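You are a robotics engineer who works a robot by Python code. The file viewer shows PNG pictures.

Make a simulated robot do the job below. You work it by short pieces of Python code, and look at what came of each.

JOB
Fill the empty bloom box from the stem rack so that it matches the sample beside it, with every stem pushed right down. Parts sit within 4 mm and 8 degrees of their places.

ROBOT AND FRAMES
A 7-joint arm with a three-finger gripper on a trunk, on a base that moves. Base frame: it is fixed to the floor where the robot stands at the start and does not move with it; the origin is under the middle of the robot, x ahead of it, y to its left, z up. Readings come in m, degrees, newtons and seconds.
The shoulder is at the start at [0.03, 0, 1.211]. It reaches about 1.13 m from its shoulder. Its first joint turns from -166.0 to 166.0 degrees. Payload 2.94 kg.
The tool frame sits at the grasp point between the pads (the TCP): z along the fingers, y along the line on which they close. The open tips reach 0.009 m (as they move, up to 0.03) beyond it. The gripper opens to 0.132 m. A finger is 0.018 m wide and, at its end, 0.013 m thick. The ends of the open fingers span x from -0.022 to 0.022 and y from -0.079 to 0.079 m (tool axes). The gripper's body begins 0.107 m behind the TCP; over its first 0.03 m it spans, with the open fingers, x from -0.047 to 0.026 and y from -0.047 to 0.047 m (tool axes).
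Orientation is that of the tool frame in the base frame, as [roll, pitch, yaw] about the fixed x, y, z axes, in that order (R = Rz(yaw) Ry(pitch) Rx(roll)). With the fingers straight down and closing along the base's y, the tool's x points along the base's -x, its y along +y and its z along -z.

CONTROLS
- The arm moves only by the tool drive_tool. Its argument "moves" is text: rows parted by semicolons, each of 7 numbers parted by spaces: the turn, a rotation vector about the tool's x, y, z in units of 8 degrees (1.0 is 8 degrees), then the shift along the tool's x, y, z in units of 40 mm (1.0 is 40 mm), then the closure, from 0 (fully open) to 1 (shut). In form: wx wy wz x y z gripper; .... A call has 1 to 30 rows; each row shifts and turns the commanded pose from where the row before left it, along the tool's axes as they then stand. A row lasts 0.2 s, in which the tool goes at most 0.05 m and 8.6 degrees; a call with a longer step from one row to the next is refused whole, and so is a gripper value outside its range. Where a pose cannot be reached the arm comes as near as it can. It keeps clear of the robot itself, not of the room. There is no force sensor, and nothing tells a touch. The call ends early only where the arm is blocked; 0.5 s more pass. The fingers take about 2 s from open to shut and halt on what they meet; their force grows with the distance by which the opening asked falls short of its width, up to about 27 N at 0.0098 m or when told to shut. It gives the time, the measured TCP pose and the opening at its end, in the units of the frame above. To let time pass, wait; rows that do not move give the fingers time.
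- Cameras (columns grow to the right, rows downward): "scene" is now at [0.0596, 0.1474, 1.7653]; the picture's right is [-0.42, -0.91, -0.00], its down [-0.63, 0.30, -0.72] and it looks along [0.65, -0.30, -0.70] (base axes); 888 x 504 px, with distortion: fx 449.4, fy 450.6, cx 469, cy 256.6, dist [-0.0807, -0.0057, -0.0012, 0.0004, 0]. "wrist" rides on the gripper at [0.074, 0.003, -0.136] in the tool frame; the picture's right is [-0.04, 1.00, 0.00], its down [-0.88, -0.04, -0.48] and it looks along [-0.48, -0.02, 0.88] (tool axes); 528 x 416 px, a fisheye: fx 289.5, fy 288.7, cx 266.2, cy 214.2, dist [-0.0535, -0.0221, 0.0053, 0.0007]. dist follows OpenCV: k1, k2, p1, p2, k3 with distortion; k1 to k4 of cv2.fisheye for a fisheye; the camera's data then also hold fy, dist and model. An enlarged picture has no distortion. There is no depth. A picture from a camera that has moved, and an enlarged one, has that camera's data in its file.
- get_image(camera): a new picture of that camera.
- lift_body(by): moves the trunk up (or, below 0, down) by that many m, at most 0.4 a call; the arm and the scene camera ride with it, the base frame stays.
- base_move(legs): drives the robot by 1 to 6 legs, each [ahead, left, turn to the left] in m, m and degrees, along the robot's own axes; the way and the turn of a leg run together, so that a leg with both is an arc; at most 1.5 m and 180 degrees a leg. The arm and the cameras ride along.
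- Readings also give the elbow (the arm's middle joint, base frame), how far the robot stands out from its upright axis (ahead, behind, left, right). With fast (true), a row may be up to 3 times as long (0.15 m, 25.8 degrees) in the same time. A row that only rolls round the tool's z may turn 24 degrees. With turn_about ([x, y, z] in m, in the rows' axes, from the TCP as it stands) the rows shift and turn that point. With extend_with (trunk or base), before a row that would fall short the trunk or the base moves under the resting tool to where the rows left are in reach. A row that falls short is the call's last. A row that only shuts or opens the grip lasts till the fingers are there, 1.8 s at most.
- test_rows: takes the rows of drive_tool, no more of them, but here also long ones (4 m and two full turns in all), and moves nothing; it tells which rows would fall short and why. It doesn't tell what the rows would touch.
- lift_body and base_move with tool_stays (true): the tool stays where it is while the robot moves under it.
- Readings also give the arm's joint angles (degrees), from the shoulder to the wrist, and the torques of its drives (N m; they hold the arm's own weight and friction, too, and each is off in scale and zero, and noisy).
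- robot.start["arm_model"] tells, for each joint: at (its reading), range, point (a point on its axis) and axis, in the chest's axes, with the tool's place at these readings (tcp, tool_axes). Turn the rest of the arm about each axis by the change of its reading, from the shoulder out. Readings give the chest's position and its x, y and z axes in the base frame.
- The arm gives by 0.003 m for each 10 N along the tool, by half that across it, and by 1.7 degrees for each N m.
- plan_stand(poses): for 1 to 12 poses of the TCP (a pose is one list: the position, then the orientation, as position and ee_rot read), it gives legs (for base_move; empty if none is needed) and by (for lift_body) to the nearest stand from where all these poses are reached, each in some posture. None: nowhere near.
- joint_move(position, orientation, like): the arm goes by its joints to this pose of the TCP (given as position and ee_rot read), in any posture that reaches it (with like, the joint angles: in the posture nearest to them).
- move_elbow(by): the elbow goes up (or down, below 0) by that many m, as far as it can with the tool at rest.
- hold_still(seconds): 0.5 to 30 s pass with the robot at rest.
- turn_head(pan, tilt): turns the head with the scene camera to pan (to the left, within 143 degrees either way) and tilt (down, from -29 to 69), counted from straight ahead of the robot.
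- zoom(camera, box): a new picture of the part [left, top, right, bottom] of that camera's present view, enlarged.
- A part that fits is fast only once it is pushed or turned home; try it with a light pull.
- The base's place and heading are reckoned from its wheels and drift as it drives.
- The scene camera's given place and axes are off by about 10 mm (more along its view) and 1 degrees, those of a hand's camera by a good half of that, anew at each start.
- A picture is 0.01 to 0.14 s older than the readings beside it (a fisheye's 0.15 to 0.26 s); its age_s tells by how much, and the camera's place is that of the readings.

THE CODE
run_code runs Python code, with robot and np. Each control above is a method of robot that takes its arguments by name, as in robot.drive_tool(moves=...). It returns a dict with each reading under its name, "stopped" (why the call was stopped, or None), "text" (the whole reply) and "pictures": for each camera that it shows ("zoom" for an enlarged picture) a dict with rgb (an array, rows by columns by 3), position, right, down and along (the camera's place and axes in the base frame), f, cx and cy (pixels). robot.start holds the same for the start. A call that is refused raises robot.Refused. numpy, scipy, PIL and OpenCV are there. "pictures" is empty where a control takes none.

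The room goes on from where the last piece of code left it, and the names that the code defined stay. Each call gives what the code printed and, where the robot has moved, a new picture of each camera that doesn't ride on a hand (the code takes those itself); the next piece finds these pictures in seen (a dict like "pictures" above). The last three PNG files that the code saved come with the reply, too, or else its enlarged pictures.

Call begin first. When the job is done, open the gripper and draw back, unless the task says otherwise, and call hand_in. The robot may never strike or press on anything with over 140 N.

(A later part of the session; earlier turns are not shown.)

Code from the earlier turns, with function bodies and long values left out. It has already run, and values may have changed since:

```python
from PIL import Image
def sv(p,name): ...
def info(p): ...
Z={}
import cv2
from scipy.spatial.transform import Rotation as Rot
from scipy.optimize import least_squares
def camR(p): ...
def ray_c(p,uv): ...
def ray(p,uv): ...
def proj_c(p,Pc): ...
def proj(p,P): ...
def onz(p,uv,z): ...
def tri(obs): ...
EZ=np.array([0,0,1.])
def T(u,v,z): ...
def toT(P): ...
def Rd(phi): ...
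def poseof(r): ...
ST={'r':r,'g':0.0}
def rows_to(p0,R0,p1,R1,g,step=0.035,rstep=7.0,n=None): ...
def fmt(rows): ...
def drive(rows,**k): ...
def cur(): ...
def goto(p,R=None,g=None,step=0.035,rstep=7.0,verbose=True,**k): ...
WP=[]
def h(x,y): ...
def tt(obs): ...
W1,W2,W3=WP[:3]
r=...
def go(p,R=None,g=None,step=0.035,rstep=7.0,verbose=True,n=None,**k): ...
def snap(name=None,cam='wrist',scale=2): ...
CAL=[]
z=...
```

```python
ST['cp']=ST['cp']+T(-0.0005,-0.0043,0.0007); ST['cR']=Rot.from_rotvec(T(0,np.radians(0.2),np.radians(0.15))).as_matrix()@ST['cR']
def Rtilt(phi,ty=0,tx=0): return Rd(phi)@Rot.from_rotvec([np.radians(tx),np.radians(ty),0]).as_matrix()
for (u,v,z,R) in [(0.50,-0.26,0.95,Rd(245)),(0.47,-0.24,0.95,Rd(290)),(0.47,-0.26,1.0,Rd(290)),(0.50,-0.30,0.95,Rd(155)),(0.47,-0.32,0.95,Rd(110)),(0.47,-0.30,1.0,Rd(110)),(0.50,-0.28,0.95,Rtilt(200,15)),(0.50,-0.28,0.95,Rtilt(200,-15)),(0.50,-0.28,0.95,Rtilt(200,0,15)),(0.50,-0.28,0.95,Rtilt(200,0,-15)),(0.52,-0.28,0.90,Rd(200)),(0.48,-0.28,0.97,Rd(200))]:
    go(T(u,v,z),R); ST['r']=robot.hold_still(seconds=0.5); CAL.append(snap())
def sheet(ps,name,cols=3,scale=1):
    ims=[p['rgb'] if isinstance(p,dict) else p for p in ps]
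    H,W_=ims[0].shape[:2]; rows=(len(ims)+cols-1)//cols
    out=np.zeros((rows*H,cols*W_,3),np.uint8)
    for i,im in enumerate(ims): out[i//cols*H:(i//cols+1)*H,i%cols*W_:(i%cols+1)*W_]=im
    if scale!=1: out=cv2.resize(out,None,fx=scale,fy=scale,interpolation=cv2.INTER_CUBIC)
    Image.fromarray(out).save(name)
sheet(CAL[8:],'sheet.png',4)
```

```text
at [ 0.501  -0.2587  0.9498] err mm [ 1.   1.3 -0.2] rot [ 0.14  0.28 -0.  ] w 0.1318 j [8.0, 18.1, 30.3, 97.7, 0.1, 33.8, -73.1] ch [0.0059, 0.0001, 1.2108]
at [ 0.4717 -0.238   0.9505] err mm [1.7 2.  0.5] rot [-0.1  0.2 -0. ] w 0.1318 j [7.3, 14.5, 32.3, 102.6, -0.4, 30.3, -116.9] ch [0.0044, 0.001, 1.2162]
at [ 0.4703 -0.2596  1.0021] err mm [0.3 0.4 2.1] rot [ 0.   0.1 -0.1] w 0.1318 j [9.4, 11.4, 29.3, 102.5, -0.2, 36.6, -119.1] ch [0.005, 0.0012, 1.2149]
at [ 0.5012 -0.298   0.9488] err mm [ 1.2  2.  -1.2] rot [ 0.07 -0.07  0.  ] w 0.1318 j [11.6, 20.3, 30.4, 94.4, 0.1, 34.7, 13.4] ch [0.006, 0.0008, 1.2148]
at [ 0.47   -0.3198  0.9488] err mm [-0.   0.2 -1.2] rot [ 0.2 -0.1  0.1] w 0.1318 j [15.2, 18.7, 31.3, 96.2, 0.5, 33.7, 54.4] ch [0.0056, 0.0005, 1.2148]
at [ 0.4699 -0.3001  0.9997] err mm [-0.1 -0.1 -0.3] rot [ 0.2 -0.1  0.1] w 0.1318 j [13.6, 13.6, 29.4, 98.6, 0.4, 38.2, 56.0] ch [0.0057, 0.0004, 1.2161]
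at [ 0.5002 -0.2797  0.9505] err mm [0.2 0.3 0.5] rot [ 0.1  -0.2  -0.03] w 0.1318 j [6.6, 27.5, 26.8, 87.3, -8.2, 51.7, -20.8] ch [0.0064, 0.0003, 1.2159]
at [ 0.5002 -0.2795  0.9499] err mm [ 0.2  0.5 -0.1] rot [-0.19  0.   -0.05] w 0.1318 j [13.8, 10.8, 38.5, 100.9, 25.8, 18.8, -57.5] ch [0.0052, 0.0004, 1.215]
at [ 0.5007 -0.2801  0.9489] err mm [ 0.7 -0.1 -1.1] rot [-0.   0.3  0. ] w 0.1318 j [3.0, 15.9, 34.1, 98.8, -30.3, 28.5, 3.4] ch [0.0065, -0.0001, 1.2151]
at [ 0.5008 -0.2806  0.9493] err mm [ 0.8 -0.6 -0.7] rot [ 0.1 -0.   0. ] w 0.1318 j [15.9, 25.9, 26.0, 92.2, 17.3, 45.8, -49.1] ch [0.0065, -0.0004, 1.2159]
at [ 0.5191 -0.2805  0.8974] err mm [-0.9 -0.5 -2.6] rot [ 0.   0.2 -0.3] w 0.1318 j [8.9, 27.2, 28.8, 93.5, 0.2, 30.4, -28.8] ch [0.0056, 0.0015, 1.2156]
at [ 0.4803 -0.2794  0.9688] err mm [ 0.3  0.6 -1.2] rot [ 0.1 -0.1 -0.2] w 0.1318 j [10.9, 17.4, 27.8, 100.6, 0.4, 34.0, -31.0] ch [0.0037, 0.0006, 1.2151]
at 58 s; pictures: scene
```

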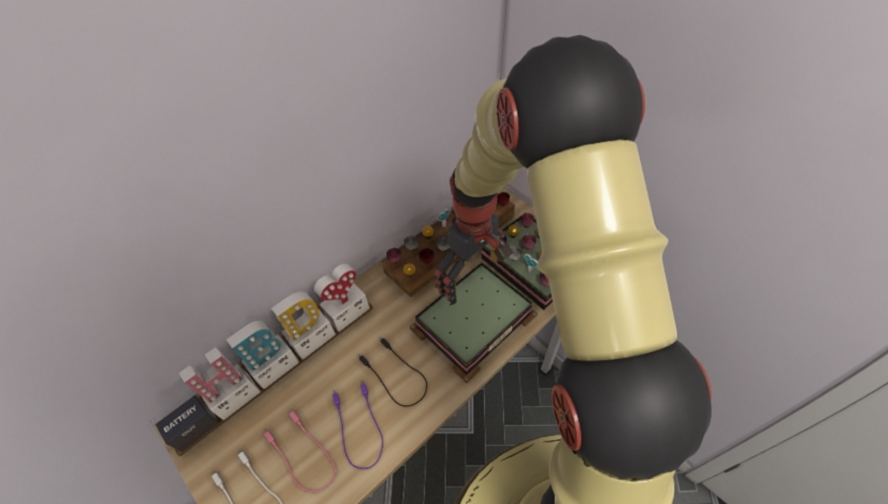

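View /workdir/runs/start0/sheet.png

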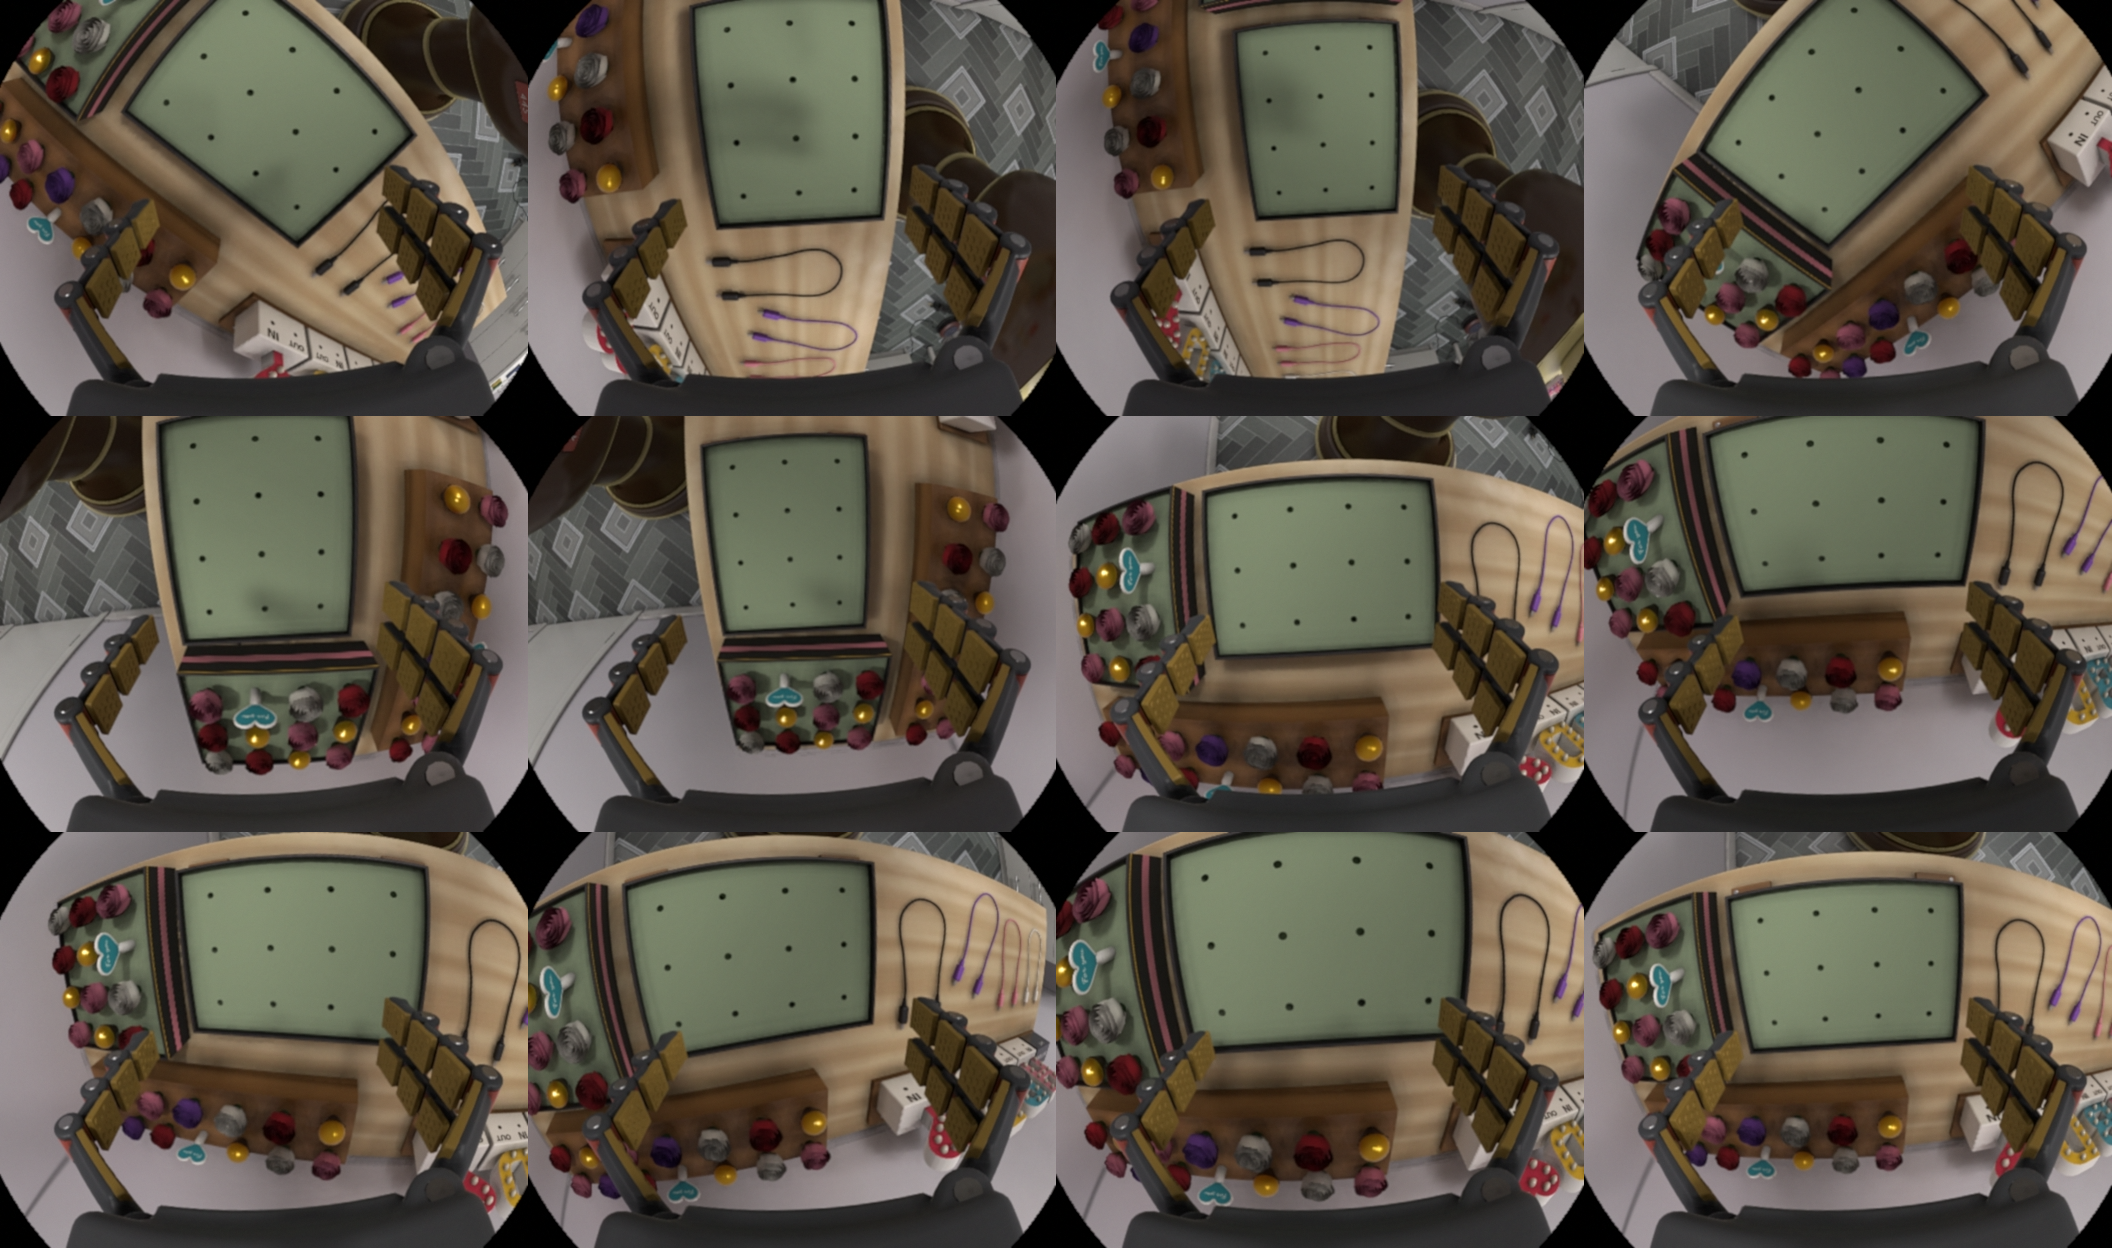

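```python
from scipy import ndimage as ndi
def blobs(p):
    im=p['rgb'].astype(float); g=im[...,1]
    bg=ndi.median_filter(g,size=17); bgr=ndi.median_filter(im[...,0],size=17); bgb=ndi.median_filter(im[...,2],size=17)
    green=(bg>bgr+4)&(bg>bgb+10)&(bg>55)
    d=(bg-g)/np.maximum(bg,1)
    lab,n=ndi.label((d>0.25)&green)
    out=[]
    for i in range(1,n+1):
        ys,xs=np.nonzero(lab==i)
        if len(ys)<4 or len(ys)>110 or np.ptp(ys)>14 or np.ptp(xs)>14: continue
        m=ndi.binary_dilation(lab==i,iterations=2)
        wgt=np.clip(d,0,None)*m
        wgt=np.clip(wgt-0.06,0,None)
        yy,xx=np.mgrid[:g.shape[0],:g.shape[1]]
        out.append(((wgt*xx).sum()/wgt.sum(),(wgt*yy).sum()/wgt.sum(),len(ys)))
    return np.array(out)
def grid(gp):
    u0,v0,z0,a,su,sv_=gp[:6]
    c,s=np.cos(a),np.sin(a)
    return np.array([T(u0+c*(i-1)*su-s*(j-1.5)*sv_,v0+s*(i-1)*su+c*(j-1.5)*sv_,z0) for i in range(3) for j in range(4)])
gp0=np.array([0.466,-0.279,0.825,0,0.055,0.055])
def match(p,G,tol=18):
    if 'bl' not in p: p['bl']=blobs(p)
    b=p['bl']; q=proj(p,G); out=[]
    if len(b)==0: return out
    for k in range(len(G)):
        d=np.linalg.norm(b[:,:2]-q[k],axis=1); i=d.argmin()
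        if d[i]<tol: out.append((k,b[i,:2]))
    return out
for p in CAL: p['m']=match(p,grid(gp0))
print([len(p['m']) for p in CAL])
# nominal mount
Ms=[(p['Rt'].T@camR(p),p['Rt'].T@(p['position']-p['tcp'])) for p in CAL]
print(np.std([m[1] for m in Ms],0),np.mean([m[1] for m in Ms],0))
RM0=Rot.from_matrix([m[0] for m in Ms]).mean().as_matrix(); tM0=np.mean([m[1] for m in Ms],0)
print(np.round([np.degrees(Rot.from_matrix(RM0.T@m[0]).magnitude()) for m in Ms],2))
def toolpose(p):
    Rt=camR(p)@RM0.T; Rt=Rot.from_matrix(Rt).as_matrix(); return p['position']-Rt@tM0,Rt
def res(x,ps):
    RM=RM0@Rot.from_rotvec(x[:3]).as_matrix(); tM=tM0+x[3:6]; G=grid(x[6:12]); o=[]
    for p in ps:
        t,R=toolpose(p); Rc=R@RM; c=t+R@tM
        ks=[k for k,_ in p['m']]; uv=np.array([q for _,q in p['m']])
        o.append((proj_c(p,(G[ks]-c)@Rc)-uv).ravel())
    return np.concatenate(o)
s=least_squares(res,np.r_[np.zeros(6),gp0],args=(CAL,),loss='soft_l1')
print(np.degrees(s.x[:3]),s.x[3:6]*1000,s.x[6:],np.degrees(s.x[9]),'rms',np.sqrt(np.mean(res(s.x,CAL)**2)))
for p in CAL:
    e=res(s.x,[p]).reshape(-1,2); print(e.mean(0).round(2),e.std(0).round(2))
```

```text
[12, 12, 12, 12, 12, 12, 12, 12, 12, 12, 12, 12, 12, 12, 12, 12, 12, 12, 12, 12]
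[0.001  0.0007 0.0006] [ 0.0736  0.0039 -0.1357]
[0.15 0.31 0.18 0.14 0.11 0.15 0.18 0.18 0.07 0.07 0.23 0.14 0.15 0.09 0.15 0.17 0.15 0.08 0.16 0.08]
[-0.4155  0.9166  1.5995] [ 0.8606 -5.5428 -1.3519] [ 0.4677 -0.2781  0.8301 -0.0098  0.0546  0.0546] -0.5637590820054835 rms 0.9337075508892085
[-0.44 -0.34] [0.1  0.11]
[ 1.78 -2.02] [0.29 0.34]
[0.1  0.13] [0.14 0.08]
[0.21 0.59] [0.15 0.12]
[-0.03 -0.32] [0.23 0.11]
[-0.11 -0.81] [0.11 0.11]
[1.07 0.79] [0.17 0.17]
[0.84 0.36] [0.21 0.14]
[-0.22 -0.02] [0.12 0.1 ]
[0.19 0.2 ] [0.13 0.15]
[-0.55 -0.08] [0.08 0.14]
[-0.54 -0.79] [0.14 0.1 ]
[1.31 0.52] [0.2  0.25]
[-0.49  0.13] [0.07 0.11]
[-0.37 -1.45] [0.21 0.23]
[-0.34 -0.55] [0.18 0.11]
[0.09 1.83] [0.29 3.17]
[-0.1   0.36] [0.16 0.25]
[-0.96  1.3 ] [0.3  0.16]
[-0.01  0.06] [0.13 0.11]
at 58 s; pictures: none, as the robot has not moved
```

```python
x=s.x.copy()
for p in CAL:
    e=res(x,[p]).reshape(-1,2); e=e-np.median(e,0)
    p['m']=[m for m,ee in zip(p['m'],e) if np.linalg.norm(ee)<2]
def pnp(p,G,m=None,c0=None,R0=None):
    m=m or p['m']; ks=[k for k,_ in m]; uv=np.array([q for _,q in m])
    if c0 is None: c0,R0=p['position'],camR(p)
    R0=Rot.from_matrix(R0).as_matrix()
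    f=lambda y:(proj_c(p,(G[ks]-c0-y[3:])@(R0@Rot.from_rotvec(y[:3]).as_matrix()))-uv).ravel()
    s=least_squares(f,np.zeros(6))
    return c0+s.x[3:],R0@Rot.from_rotvec(s.x[:3]).as_matrix(),np.sqrt(np.mean(s.fun**2))
src={'cam':toolpose,'read':lambda p:(p['tcp'],p['Rt']),'cmd':lambda p:(p['cp'],p['cR'])}
def res2(x,ps,fn):
    RM=RM0@Rot.from_rotvec(x[:3]).as_matrix(); tM=tM0+x[3:6]; G=grid(x[6:12]); o=[]
    for p in ps:
        t,R=fn(p); Rc=R@RM; c=t+R@tM
        ks=[k for k,_ in p['m']]; uv=np.array([q for _,q in p['m']])
        o.append((proj_c(p,(G[ks]-c)@Rc)-uv).ravel())
    return np.concatenate(o)
for k,fn in src.items():
    ps=CAL[8:]
    s2=least_squares(res2,x,args=(ps,fn))
    print(k,np.degrees(s2.x[:3]),s2.x[3:6]*1000,s2.x[6:],'rms',np.sqrt(np.mean(s2.fun**2)))
    RM=RM0@Rot.from_rotvec(s2.x[:3]).as_matrix(); tM=tM0+s2.x[3:6]; G=grid(s2.x[6:])
    for p in (CAL if k!='cmd' else ps):
        c,Rc,e=pnp(p,G); Rt=Rc@RM.T; t=c-Rt@tM; t0,R0=fn(p)
        print('  ',(toT(t-t0)*1000).round(1),toT(np.degrees(Rot.from_matrix(Rt@R0.T).as_rotvec())).round(2),round(e,2))
rr=robot.get_image(camera='wrist'); print(rr['text'],rr.keys()); print(info(rr['pictures']['wrist'])['position'],CAL[-1]['position'])
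```

```text
cam [0.0127 0.7292 1.7078] [-1.4474 -5.0292 -0.4242] [ 0.4677 -0.2779  0.8304 -0.0127  0.0542  0.0543] rms 0.6017270360444642
   [-0.5  0.6 -0.3] [-0.25 -0.15  0.02] 0.03
   [-2.3  2.4  0.1] [-0.4  -0.14 -0.1 ] 0.06
   [-0.2  1.4 -0.2] [-0.33 -0.24 -0.04] 0.04
   [ 0.6  1.4 -0.7] [-0.48 -0.05 -0.01] 0.05
   [-0.9  1.5 -0.6] [-0.35 -0.16 -0.04] 0.04
   [-1.   1.5 -0.2] [-0.45 -0.15 -0.03] 0.03
   [0.7 3.4 0.9] [-0.45 -0.23  0.02] 0.05
   [ 0.2  2.2 -0.5] [-0.35 -0.24  0.01] 0.04
   [-0.9  0.3  0.2] [-0.12 -0.4  -0.04] 0.05
   [-1.   0.2  0.1] [ 0.05 -0.38 -0.03] 0.07
   [-1.1 -0.9  0.2] [ 0.43 -0.49  0.04] 0.06
   [-0.6  1.6 -0.2] [-0.55  0.18 -0.09] 0.06
   [2.2 0.1 0.4] [-0.2   0.5  -0.09] 0.07
   [ 0.9  0.2 -0.2] [-0.17  0.44 -0.05] 0.06
   [-1.4  1.1 -0.6] [-0.41 -0.04  0.13] 0.03
   [-0.9  1.  -0.3] [-0.5  -0.11 -0.12] 0.04
   [0.3 1.2 0.5] [-0.34 -0.12  0.07] 0.06
   [-0.7  0.8  1. ] [-0.42 -0.43 -0.07] 0.03
   [ 0.3 -0.1 -0.2] [-0.45 -0.17 -0.07] 0.05
   [-0.   1.3  0.3] [-0.4  -0.09 -0.03] 0.04
read [0.1224 1.0325 0.6669] [-1.024  -4.8499 -5.2554] [ 0.4677 -0.2782  0.8283  0.0053  0.0557  0.0557] rms 0.6175005807381214
   [-0.7  0.1  0.7] [ 0.04 -0.37  0.06] 0.03
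   [-0.7  1.4 -0.3] [-0.21 -0.5   0.06] 0.06
   [-1.   0.8  1.4] [-0.11 -0.16 -0.06] 0.04
   [1.2 2.2 0.2] [-0.26 -0.21 -0.16] 0.05
   [-0.6  0.3 -0.3] [-0.1  -0.24 -0.17] 0.04
   [-1.4  1.1  0.3] [-0.21 -0.22 -0.19] 0.03
   [-1.8  0.9  3.1] [-0.25 -0.31 -0.18] 0.05
   [-2.   0.1 -0. ] [-0.19 -0.29 -0.17] 0.04
   [-1.4 -0.8  0.4] [ 0.08 -0.33 -0.01] 0.05
   [-0.8 -0.8 -1. ] [ 0.21 -0.21 -0.02] 0.07
   [-0.3 -0.4  0.7] [ 0.39 -0.12 -0.06] 0.06
   [-1.   0.3  0.4] [-0.38 -0.11 -0.02] 0.06
   [ 0.8  2.  -0.2] [-0.35  0.4  -0.04] 0.07
   [1.2 0.6 1.7] [-0.35  0.18 -0.01] 0.06
   [-0.1  0.8 -0.4] [-0.33 -0.21  0.04] 0.03
   [-0.5 -0.1  0.3] [-0.18 -0.25 -0.06] 0.04
   [-0.7  0.4  0.2] [-0.21 -0.38  0.13] 0.05
   [-1.5  0.2  0.5] [-0.12 -0.27 -0.13] 0.03
   [ 0.8  0.7 -0.3] [-0.23 -0.32  0.06] 0.05
   [-0.5  1.1  0. ] [-0.16 -0.12 -0.05] 0.04
cmd [-0.8214  1.6565  0.7609] [ 2.4096 -7.7482 -1.0198] [ 0.4673 -0.2791  0.8331  0.0094  0.0541  0.0541] rms 0.6305930422426784
   [-0.6  2.3  0.6] [-0.81  0.14 -0.09] 0.04
   [-1.2  2.2 -0.2] [-0.89 -0.55 -0.09] 0.07
   [-1.8  2.3  1.5] [-0.74 -0.56 -0.13] 0.05
   [ 2.2  0.8 -0.5] [-0.06  0.94  0.12] 0.07
   [ 2.1 -0.9 -0.7] [0.85 0.76 0.08] 0.06
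   [ 2.1 -3.3  0.2] [0.88 0.64 0.12] 0.06
   [ 2.1  1.7 -0.2] [-0.82  0.55  0.19] 0.04
   [1.5 0.8 0.9] [-0.76  0.75 -0.2 ] 0.05
   [ 1.7  0.5 -0.7] [-0.74  0.64 -0.07] 0.07
   [0.8 0.9 0. ] [-0.6   0.67  0.05] 0.04
   [ 1.2  0.5 -1.4] [-0.58  0.82 -0.21] 0.06
   [ 1.8  1.8 -1.9] [-0.51  0.78 -0.22] 0.05
taken dict_keys(['stopped', 'text', 'taken', 'pictures'])
[ 0.4766 -0.1195  1.1033] [ 0.4766 -0.1195  1.1033]
at 58 s; pictures: none, as the robot has not moved
```

```python
Gl=np.array([[(i-1),(j-1.5),0] for i in range(3) for j in range(4)],float)
gpn=np.array([0.4677,-0.278,0.830,0,0.055,0.055]); Gn=grid(gpn); Cn=Gn.mean(0)
for p in CAL: p['pnp']=pnp(p,Gn)
def res3(x,ps,fn):
    RM=RM0@Rot.from_rotvec(x[:3]).as_matrix(); tM=tM0+x[3:6]
    Rg=Rot.from_rotvec(x[6:9]).as_matrix(); o=[]
    for p in ps:
        c,Rc,_=p['pnp']; c=Cn+x[9:12]+Rg@(c-Cn)*(1+x[12]); Rc=Rg@Rc
        Rt=Rc@RM.T; t=c-Rt@tM; t0,R0=fn(p)
        o.append(np.r_[toT(t-t0)*1000/0.7,toT(np.degrees(Rot.from_matrix(Rt@R0.T).as_rotvec()))/0.12])
    return np.concatenate(o)
def avgpose(p):
    a,b=toolpose(p),(p['tcp'],p['Rt'])
    return (a[0]+b[0])/2,Rot.from_matrix([a[1],b[1]]).mean().as_matrix()
src['avg']=avgpose
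FIT={}
for k,fn in src.items():
    ps=CAL[8:] if k=='cmd' else CAL
    s3=least_squares(res3,np.zeros(13),args=(ps,fn)); xx=s3.x; FIT[k]=xx
    e=s3.fun.reshape(-1,6)*[.7,.7,.7,.12,.12,.12]
    sd=np.sqrt(np.diag(np.linalg.inv(s3.jac.T@s3.jac)))
    print(k,'mount rot',np.degrees(xx[:3]).round(2),'t',(xx[3:6]*1000).round(1),'grid rot',toT(np.degrees(xx[6:9])).round(2),'c',toT(Cn+xx[9:12]),'pitch',0.055*(1+xx[12]))
    print('   res sd',e.std(0).round(2),' par sd',(sd[3:6]*1000).round(1),(sd[9:12]*1000).round(1),sd[12]*55)
```

```text
cam mount rot [-0.22  0.54  1.17] t [-0.5 -3.  -0.1] grid rot [-0.02 -0.03 -0.33] c [ 0.4678 -0.2781  0.8304] pitch 0.05425071653617542
   res sd [0.75 0.72 0.47 0.09 0.07 0.04]  par sd [0.3 0.3 1.5] [0.3 0.3 1.5] 0.243456177908125
read mount rot [-0.21  0.8   0.73] t [-0.3 -3.6 -2.4] grid rot [ 0.   -0.03  0.2 ] c [ 0.4678 -0.2783  0.8313] pitch 0.05452718751401668
   res sd [0.7  0.59 0.61 0.07 0.09 0.08]  par sd [0.3 0.3 1.5] [0.3 0.3 1.5] 0.24345623167418518
cmd mount rot [-0.13  1.04  0.49] t [-1.5 -4.6 -0.5] grid rot [ 0.   -0.04  0.53] c [ 0.4675 -0.2789  0.8348] pitch 0.053504705998723825
   res sd [0.47 0.8  0.77 0.13 0.08 0.12]  par sd [0.4 0.3 1.7] [0.3 0.3 1.6] 0.3967014364080118
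avg mount rot [-0.22  0.67  0.95] t [-0.4 -3.3 -1.2] grid rot [-0.01 -0.03 -0.07] c [ 0.4678 -0.2782  0.8309] pitch 0.054388503294196325
   res sd [0.56 0.5  0.45 0.07 0.07 0.04]  par sd [0.3 0.3 1.5] [0.3 0.3 1.5] 0.24345621186276808
at 58 s; pictures: none, as the robot has not moved
```

```python
xx=FIT['avg']; RM=RM0@Rot.from_rotvec(xx[:3]).as_matrix(); tM=tM0+xx[3:6]
G=Cn+xx[9:12]+(Gn-Cn)*(1+xx[12])@Rot.from_rotvec(xx[6:9]).as_matrix().T
def fix(p,usegrid=True):
    q=dict(p); t,R=avgpose(p); q['position']=t+R@tM; Rc=R@RM
    q['right'],q['down'],q['along']=Rc.T
    q['tcp2'],q['Rt2']=t,R
    return q
def refine(q,Gp=None,tol=6,minn=1):
    # pose from holes + prior from readings
    Gp=G if Gp is None else Gp
    m=match(q,Gp,tol)
    if len(m)<minn: return q
    c0,R0=q['position'],camR(q)
    for it in range(2):
        ks=[k for k,_ in m]; uv=np.array([a for _,a in m])
        f=lambda y:np.r_[(proj_c(q,(Gp[ks]-c0-y[3:])@(R0@Rot.from_rotvec(y[:3]).as_matrix()))-uv).ravel()/0.15,np.degrees(y[:3])/0.12,y[3:]/0.0008]
        s=least_squares(f,np.zeros(6),loss='soft_l1')
        e=np.linalg.norm(s.fun[:-6].reshape(-1,2),axis=1)*0.15
        m=[a for a,b in zip(m,e) if b<0.8]
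        if len(m)<minn: return q
    o=dict(q); o['position']=c0+s.x[3:]; Rc=R0@Rot.from_rotvec(s.x[:3]).as_matrix(); o['right'],o['down'],o['along']=Rc.T
    o['Rt2']=Rc@RM.T; o['tcp2']=o['position']-o['Rt2']@tM; o['nh']=len(m); o['dp']=toT(o['tcp2']-q['tcp2'])*1000; o['e']=e.mean()
    return o
F=[refine(fix(p)) for p in (W1,W2,W3)]
for q in F: print(q.get('nh'),q.get('dp'),q.get('e'))
A,B,C=F
print('table corner',tt([(A,h(214,208)),(B,h(349,160)),(C,h(36,186))]))
print('table far corner',tt([(A,h(330,635)),(B,h(437,652))]))
print('sample rim near right',tt([(A,h(284,219)),(B,h(484,175)),(C,h(46,190))]))
print('sample rim near left',tt([(A,h(568,193)),(B,h(798,188)),(C,h(252,107))]))
print('floor-wall',toT(onz(B,[h(455,20),h(460,130)],0)),toT(onz(A,[h(392,20),h(402,150)],0)))
for nm,a,b in [('gold s',(424,347),(653,339)),('gold s',(352,432),(551,433)),('gold s',(444,500),(640,508)),('gold r',(450,603),(616,616)),('gold r',(666,635),(808,634))]:
    print(nm,tt([(A,h(*a)),(B,h(*b))]))
print(toT(G))
```

```text
10 [-5.3543 -2.1454  0.6736] 0.09093670579582155
8 [-0.4171 -1.7451  0.1481] 0.05290039803356217
12 [ 0.0427  0.1086 -0.0591] 0.05051288087576192
table corner (array([ 0.344 , -0.6873,  0.7743]), [0.0016, 0.0011, 0.0006])
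table far corner (array([ 0.7846, -0.6907,  0.7785]), [0.0006, 0.0006])
sample rim near right (array([ 0.3623, -0.5991,  0.8386]), [0.0013, 0.0014, 0.0015])
sample rim near left (array([ 0.3672, -0.4278,  0.8377]), [0.0007, 0.001, 0.0005])
floor-wall [[ 0.069  -0.6895  0.    ]
 [ 0.3109 -0.6931  0.    ]] [[ 0.0131 -0.6915  0.    ]
 [ 0.3139 -0.6892  0.    ]]
gold s (array([ 0.4504, -0.5167,  0.8534]), [0.0001, 0.0001])
gold s (array([ 0.5039, -0.5729,  0.8526]), [0.0003, 0.0003])
gold s (array([ 0.5602, -0.5198,  0.8533]), [0.0007, 0.0007])
gold r (array([ 0.6602, -0.5311,  0.8522]), [0.0007, 0.0007])
gold r (array([ 0.7202, -0.356 ,  0.8509]), [0.001, 0.001])
[[ 0.4133 -0.3597  0.8309]
 [ 0.4134 -0.3053  0.8309]
 [ 0.4134 -0.251   0.8308]
 [ 0.4135 -0.1966  0.8308]
 [ 0.4677 -0.3598  0.8309]
 [ 0.4678 -0.3054  0.8309]
 [ 0.4678 -0.251   0.8309]
 [ 0.4679 -0.1966  0.8309]
 [ 0.5221 -0.3599  0.8309]
 [ 0.5222 -0.3055  0.8309]
 [ 0.5222 -0.2511  0.8309]
 [ 0.5223 -0.1967  0.8309]]
at 58 s; pictures: none, as the robot has not moved
```

```python
def look(name=None,scale=2,wait=0.5):
    if wait: ST['r']=robot.hold_still(seconds=wait)
    return fix(snap(name,scale=scale))
go(T(0.47,-0.48,0.97),Rd(290))
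a=look()
go(T(0.47,-0.55,0.96),Rd(290))
b=look('w1.png')
z=robot.zoom(camera='scene',box=[430,130,690,330]); sv(z['pictures']['zoom'],'z2.png')
SM=[a,b]
```

```text
at [ 0.4705 -0.479   0.9693] err mm [ 0.5  1.  -0.7] rot [ 0.1  0.2 -0.2] w 0.1318 j [26.8, 31.3, 22.2, 82.1, 0.0, 44.3, -136.7] ch [0.0055, -0.0021, 1.2146]
at [ 0.4694 -0.5505  0.9597] err mm [-0.6 -0.5 -0.3] rot [ 0.1  0.2 -0.2] w 0.1318 j [30.9, 39.0, 19.2, 72.9, 0.0, 48.8, -140.8] ch [0.0065, -0.0017, 1.2148]
at 64 s; pictures: scene, w1.png, z2.png
```

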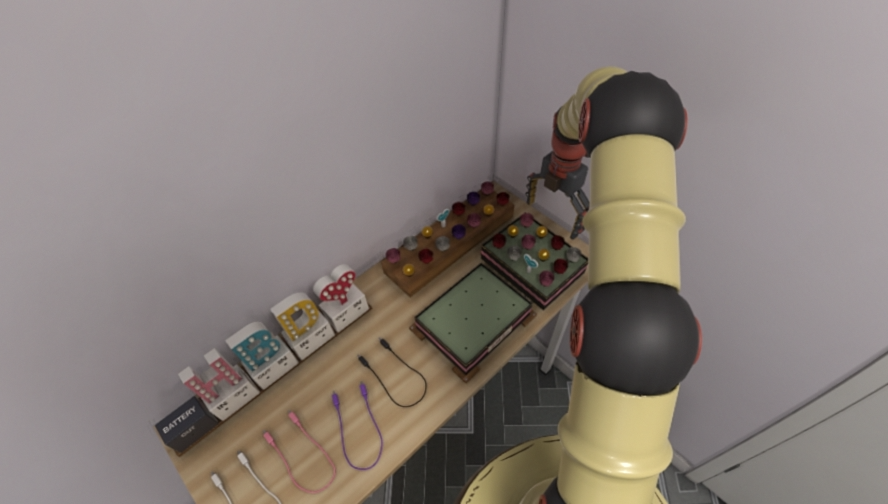

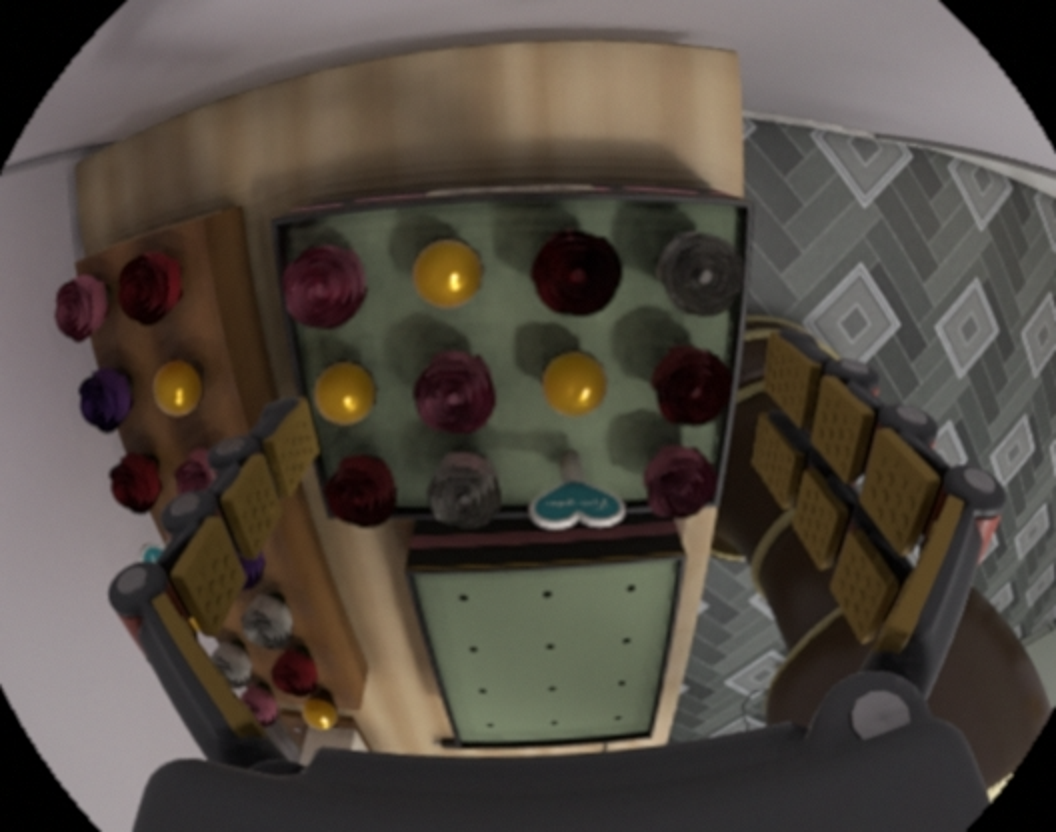

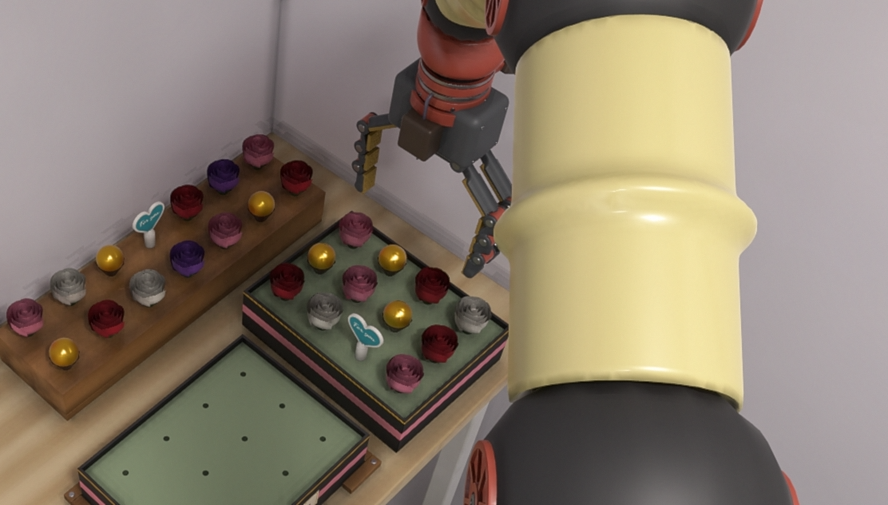

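```python
pz=z['pictures']['zoom']
t,R=cur()
print('cam pos px',proj(pz,[b['position'],t,t+R@np.array([-0.074,0,-0.136]),t+R@np.array([0,0,-0.136])]))
print('earlier',proj(Z['s2'],[W3['position'],W3['tcp'],W3['tcp']+W3['Rt']@np.array([-0.074,0,-0.136])]))
z=robot.zoom(camera='wrist',box=[120,60,400,140]); sv(z['pictures']['zoom'],'z1.png')
z=robot.zoom(camera='scene',box=[500,110,620,250]); sv(z['pictures']['zoom'],'z2.png')
```

```text
cam pos px [[510.5872  78.5389]
 [436.1194 223.5578]
 [407.3566 159.6313]
 [460.6793 117.9301]]
earlier [[395.7235 304.6782]
 [321.6059 354.2458]
 [259.6874 200.874 ]]
at 64 s; pictures: z1.png, z2.png
```

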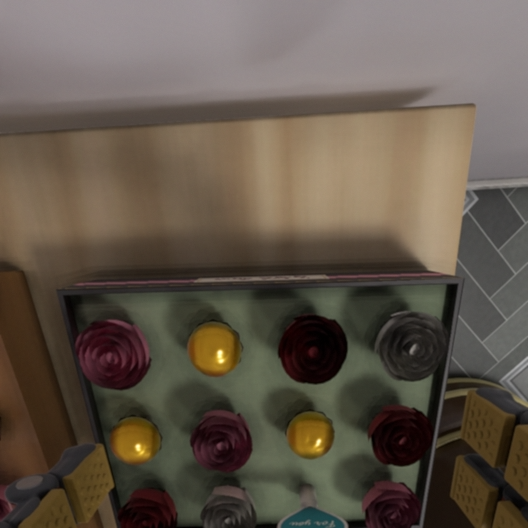

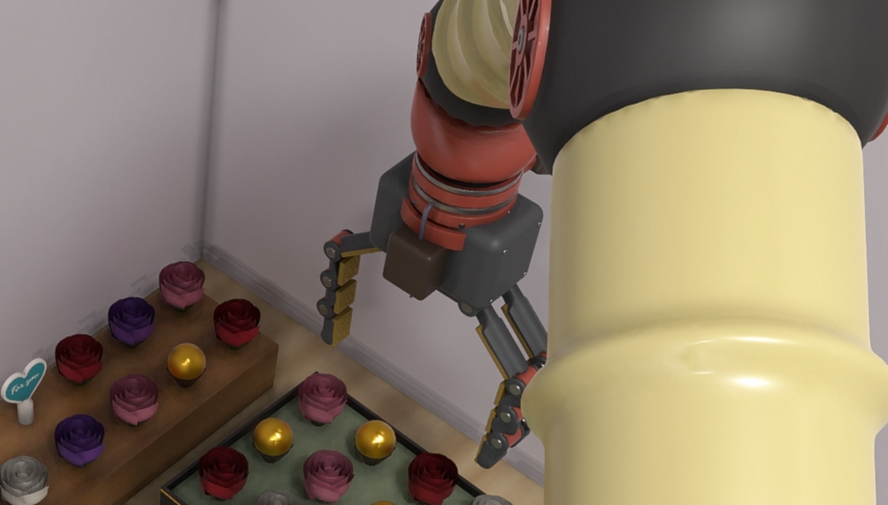

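```python
go(T(0.47,-0.46,0.96),Rd(290)); SM.append(look())
go(T(0.50,-0.46,0.96),Rd(200)); SM.append(look('w1.png'))
ZH=[robot.zoom(camera='wrist',box=[200,60,340,200])['pictures']['zoom']]; sv(ZH[0],'z1.png')
go(T(0.47,-0.28,0.98),Rd(200))
def grip(g,extra=0):
    ST['g']=g
    r=drive([[0,0,0,0,0,0,g]]*(1+extra)); return r['width']
GP=[]
for g in (0.3,0.5,0.6,0.7,0.75,0.8,0.9,1.0):
    grip(g); p=look(); GP.append(p); print(g,ST['r']['width'],toT(cur()[0]))
sheet(GP[2:],'sheet.png',3)
```

```text
at [ 0.4701 -0.4587  0.9588] err mm [ 0.1  1.3 -1.2] rot [ 0.1  0.2 -0.2] w 0.1318 j [25.6, 29.8, 23.9, 84.0, 0.0, 42.1, -135.5] ch [0.0058, -0.0023, 1.2157]
at [ 0.5006 -0.4577  0.9605] err mm [0.6 2.3 0.5] rot [-0.  -0.1 -0.3] w 0.1318 j [23.7, 32.6, 23.3, 80.5, 0.3, 43.2, -43.6] ch [0.0074, -0.001, 1.2205]
at [ 0.4696 -0.2801  0.9817] err mm [-0.4 -0.1  1.7] rot [ 0.  -0.  -0.1] w 0.1318 j [11.6, 14.2, 29.6, 100.8, 0.2, 35.1, -31.7] ch [0.0047, 0.0008, 1.2159]
0.3 0.0921 [ 0.4696 -0.28    0.9816]
0.5 0.0659 [ 0.4695 -0.2799  0.9814]
0.6 0.0527 [ 0.4695 -0.2798  0.9813]
0.7 0.0399 [ 0.4694 -0.2792  0.9805]
0.75 0.0327 [ 0.4693 -0.2793  0.9807]
0.8 0.026 [ 0.4693 -0.279   0.9806]
0.9 0.0129 [ 0.4698 -0.2787  0.9813]
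1.0 0.0 [ 0.4691 -0.2792  0.9798]
at 83 s; pictures: scene, w1.png, z1.png, sheet.png
```

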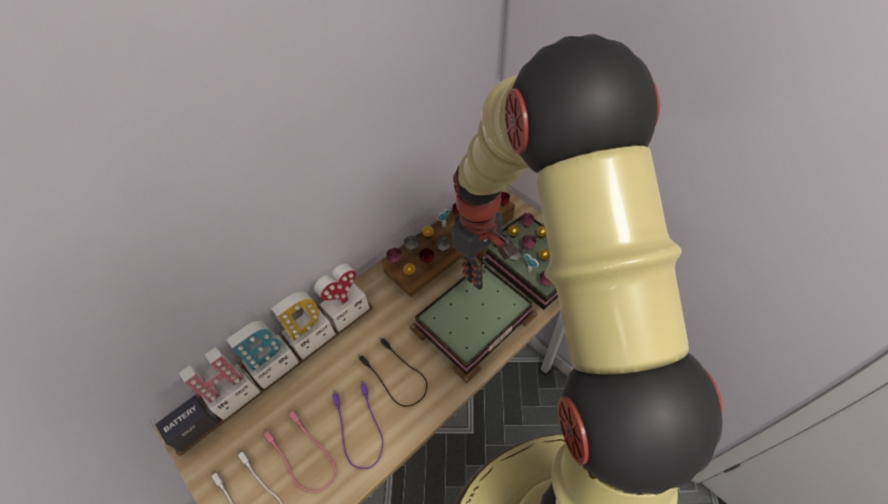

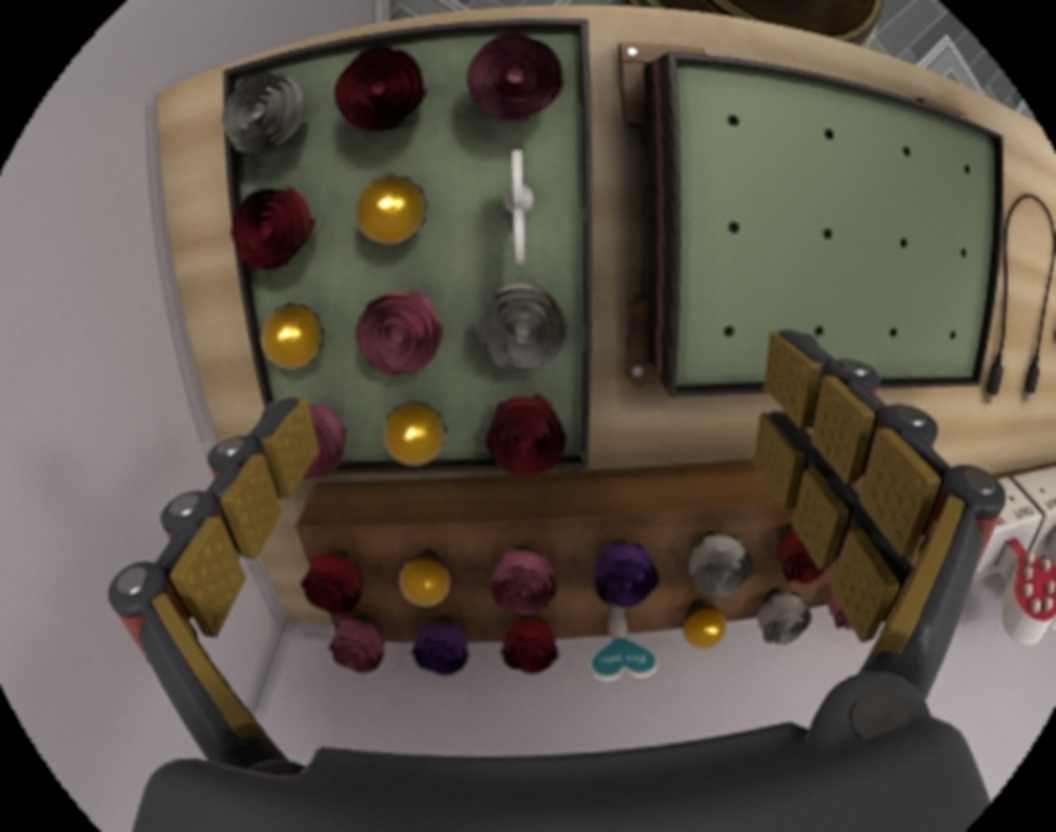

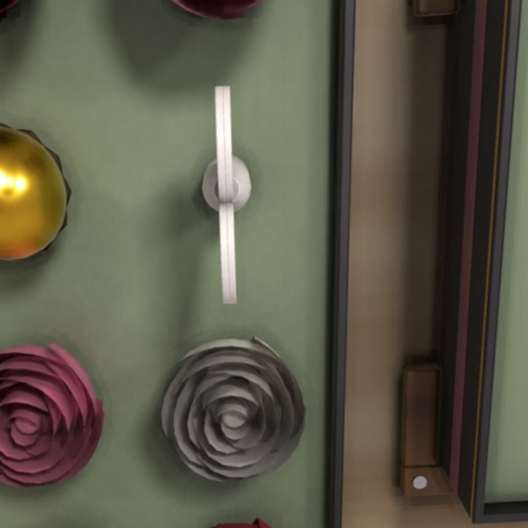

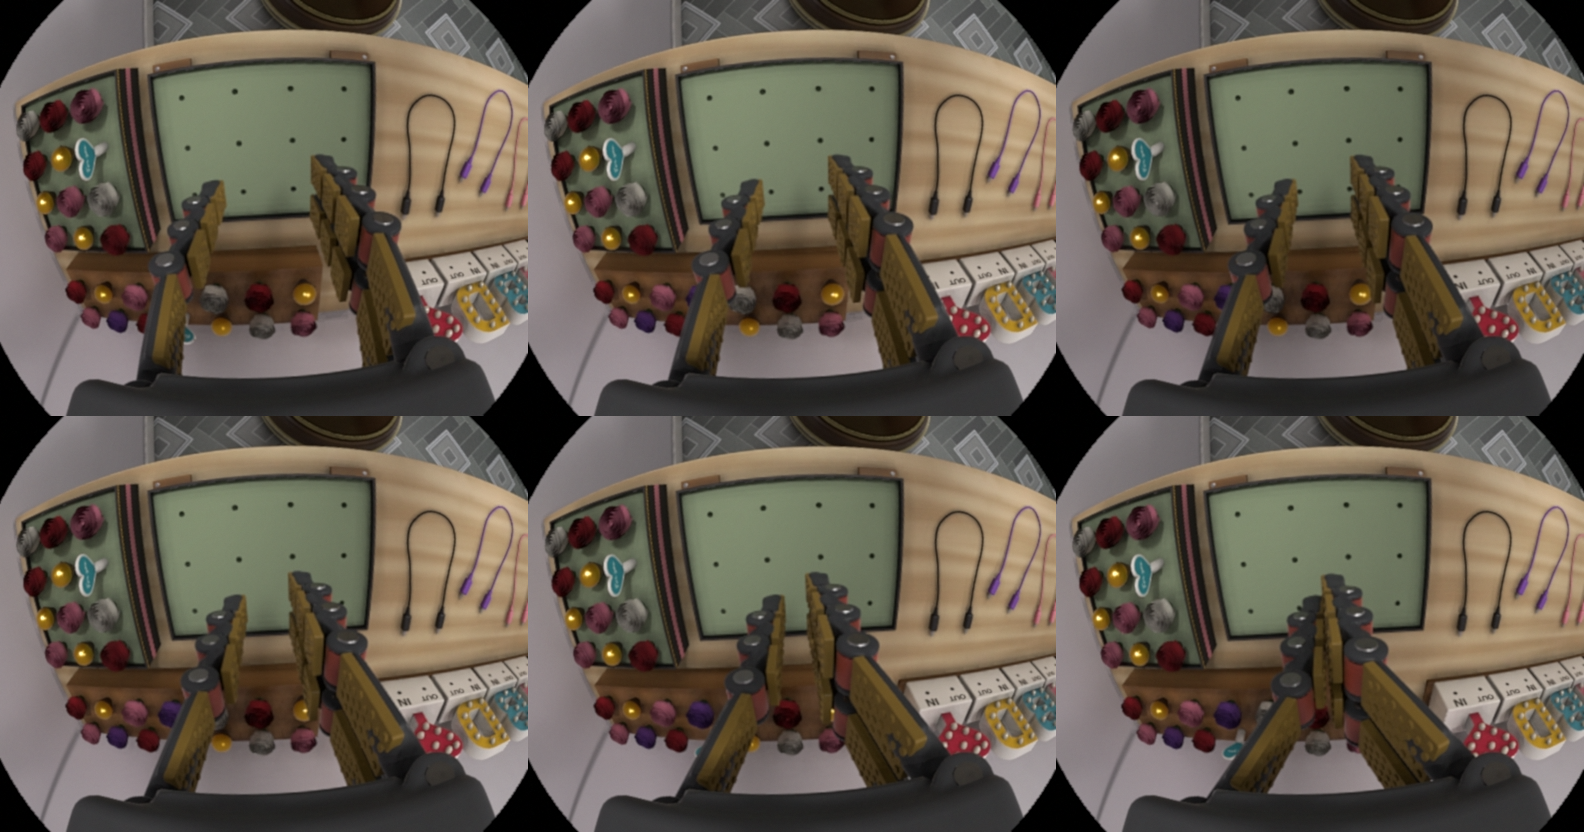

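```python
def zoomw(box,name=None):
    p=robot.zoom(camera='wrist',box=list(box))['pictures']['zoom']
    p['tcp'],p['Rt']=cur(); p['width']=ST['r']['width']
    if name: sv(p,name)
    return fix(p)
def tray(p,uv):  # ray in tool frame
    return ray_c(p,uv)@RM.T
def onx(p,uv,x,ax=0):
    d=tray(p,uv); t=(x-tM[ax])/d[:,ax]; return tM+d*t[:,None]
grip(0.7); p=look()
zf=zoomw([180,130,370,320],'z1.png'); print(info(zf))
go(T(0.40,-0.10,1.0),Rd(245)); look()
r=robot.turn_head(pan=-5,tilt=58); ST['r']=r
pp=r['pictures']['scene']; c=proj(pp,[cur()[0]])[0]; print(c)
zs=robot.zoom(camera='scene',box=[int(c[0]-70),int(c[1]-60),int(c[0]+70),int(c[1]+30)])['pictures']['zoom']; sv(zs,'z2.png')
```

```text
{'position': array([ 0.4696, -0.1263,  1.1185]), 'right': array([-0.2912,  0.9565,  0.0174]), 'down': array([0.8455, 0.2488, 0.4724]), 'along': array([ 0.4475,  0.1523, -0.8812]), 'f': 723.8, 'cx': 236.7, 'cy': 230.9, 'age_s': 0.224, 'rgb': (528, 528, 3), 'tcp': array([ 0.5377, -0.1029,  0.9809]), 'Rt': array([[-0.9403, -0.3404, -0.006 ],
       [-0.3404,  0.9403, -0.004 ],
       [ 0.007 , -0.0017, -1.    ]]), 'width': 0.04, 'tcp2': array([ 0.5377, -0.1023,  0.981 ]), 'Rt2': array([[-0.9399, -0.3413, -0.0065],
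       [-0.3413,  0.9399, -0.0024],
       [ 0.007 , -0.0001, -1.    ]])}
at [ 0.4028 -0.0989  0.999 ] err mm [ 2.8  1.1 -1. ] rot [-0.07  0.07  0.1 ] w 0.04 j [-6.5, -2.3, 33.4, 119.7, -0.2, 29.0, -58.4] ch [0.0046, 0.0011, 1.2143]
Traceback (most recent call last):
  File "code17", line 15, in <module>
    pp=r['pictures']['scene']; c=proj(pp,[cur()[0]])[0]; print(c)
       ~~~~~~~~~~~~~^^^^^^^^^
KeyError: 'scene'
at 88 s; pictures: scene, z1.png
```

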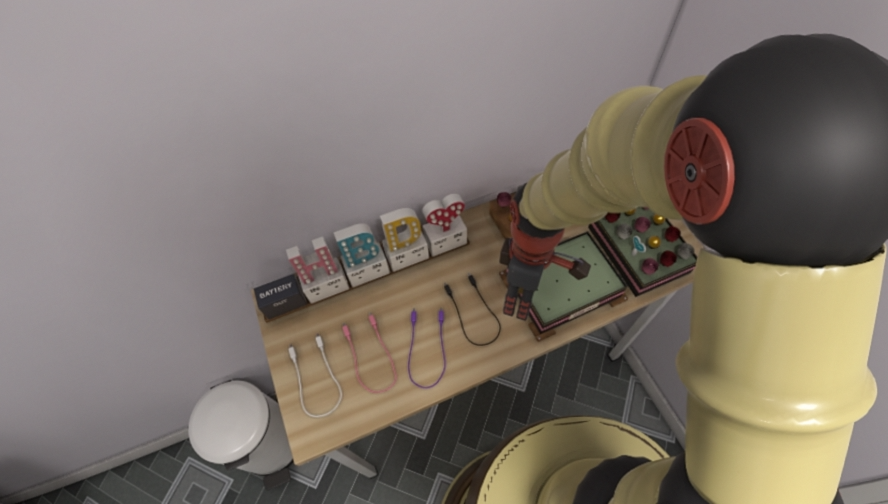

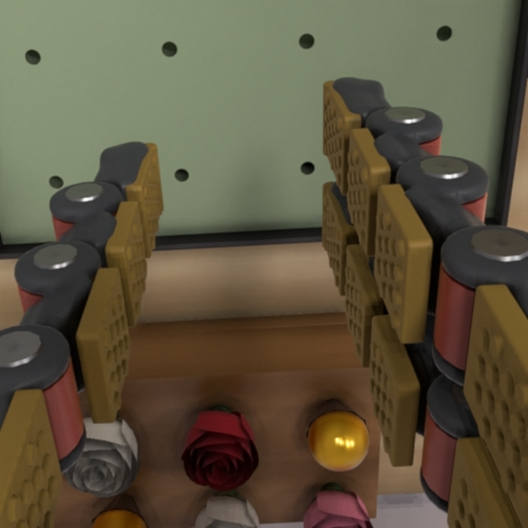

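```python
print('single +x edge',onx(zf,[(158,145),(147,192),(139,202),(118,269)],0.009)*1000)
print('single -x edge',onx(zf,[(162,200),(153,255)],-0.009)*1000)
print('pair +x edge',onx(zf,[(324,83),(335,120),(349,130),(361,173),(378,185),(404,238)],0.022)*1000)
print('pair -x edge',onx(zf,[(324,240),(342,295)],-0.022)*1000)
print('pair by y',onx(zf,[(324,83),(335,120),(349,130),(361,173),(378,185),(404,238),(324,240),(342,295)],0.02,1)*1000)
print('single by y',onx(zf,[(158,145),(147,192),(162,200),(153,255)],-0.02,1)*1000)
def zooms(P,hw=60,name=None):
    pp=robot.get_image(camera='scene')['pictures']['scene']; c=proj(pp,[P])[0]
    zs=robot.zoom(camera='scene',box=[int(c[0]-hw),int(c[1]-hw*0.57),int(c[0]+hw),int(c[1]+hw*0.57)])['pictures']['zoom']
    if name: sv(zs,name)
    return zs
go(T(0.40,-0.10,1.0),Rd(155)); look()
zs=zooms(cur()[0]+EZ*0.03,74,'z2.png'); print(proj(zs,[cur()[0]]))
```

```text
single +x edge [[  9.     -18.817   25.9819]
 [  9.     -19.0818  -0.1726]
 [  9.     -20.2956  -4.726 ]
 [  9.     -21.3053 -30.5558]]
single -x edge [[ -9.     -20.1917  32.7851]
 [ -9.     -20.174    4.5638]]
pair +x edge [[ 22.      21.0176  25.9028]
 [ 22.      20.1719   1.1826]
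 [ 22.      22.0719  -4.7648]
 [ 22.      20.9811 -25.0381]
 [ 22.      22.9021 -30.0951]
 [ 22.      23.2177 -47.8834]]
pair -x edge [[-22.      21.7397  29.9317]
 [-22.      22.6835   3.6291]]
pair by y [[ 24.5519  20.      17.7841]
 [ 22.4496  20.      -0.0308]
 [ 26.9404  20.     -17.5222]
 [ 24.4646  20.     -30.4263]
 [ 28.6625  20.     -44.0026]
 [ 29.2838  20.     -60.5567]
 [-14.1647  20.      16.1954]
 [-10.4306  20.     -13.4568]]
single by y [[  5.0904 -20.      35.9056]
 [  6.0061 -20.       6.2068]
 [ -8.2423 -20.      31.2203]
 [ -8.312  -20.       3.3792]]
at [ 0.401  -0.1001  0.9999] err mm [ 1.  -0.1 -0.1] rot [-0.14  0.14 -0.1 ] w 0.04 j [-6.5, -2.6, 33.7, 119.5, -0.1, 29.4, 31.9] ch [0.003, 0.0016, 1.2144]
[[429.6558 296.7802]]
at 92 s; pictures: scene, z2.png
```

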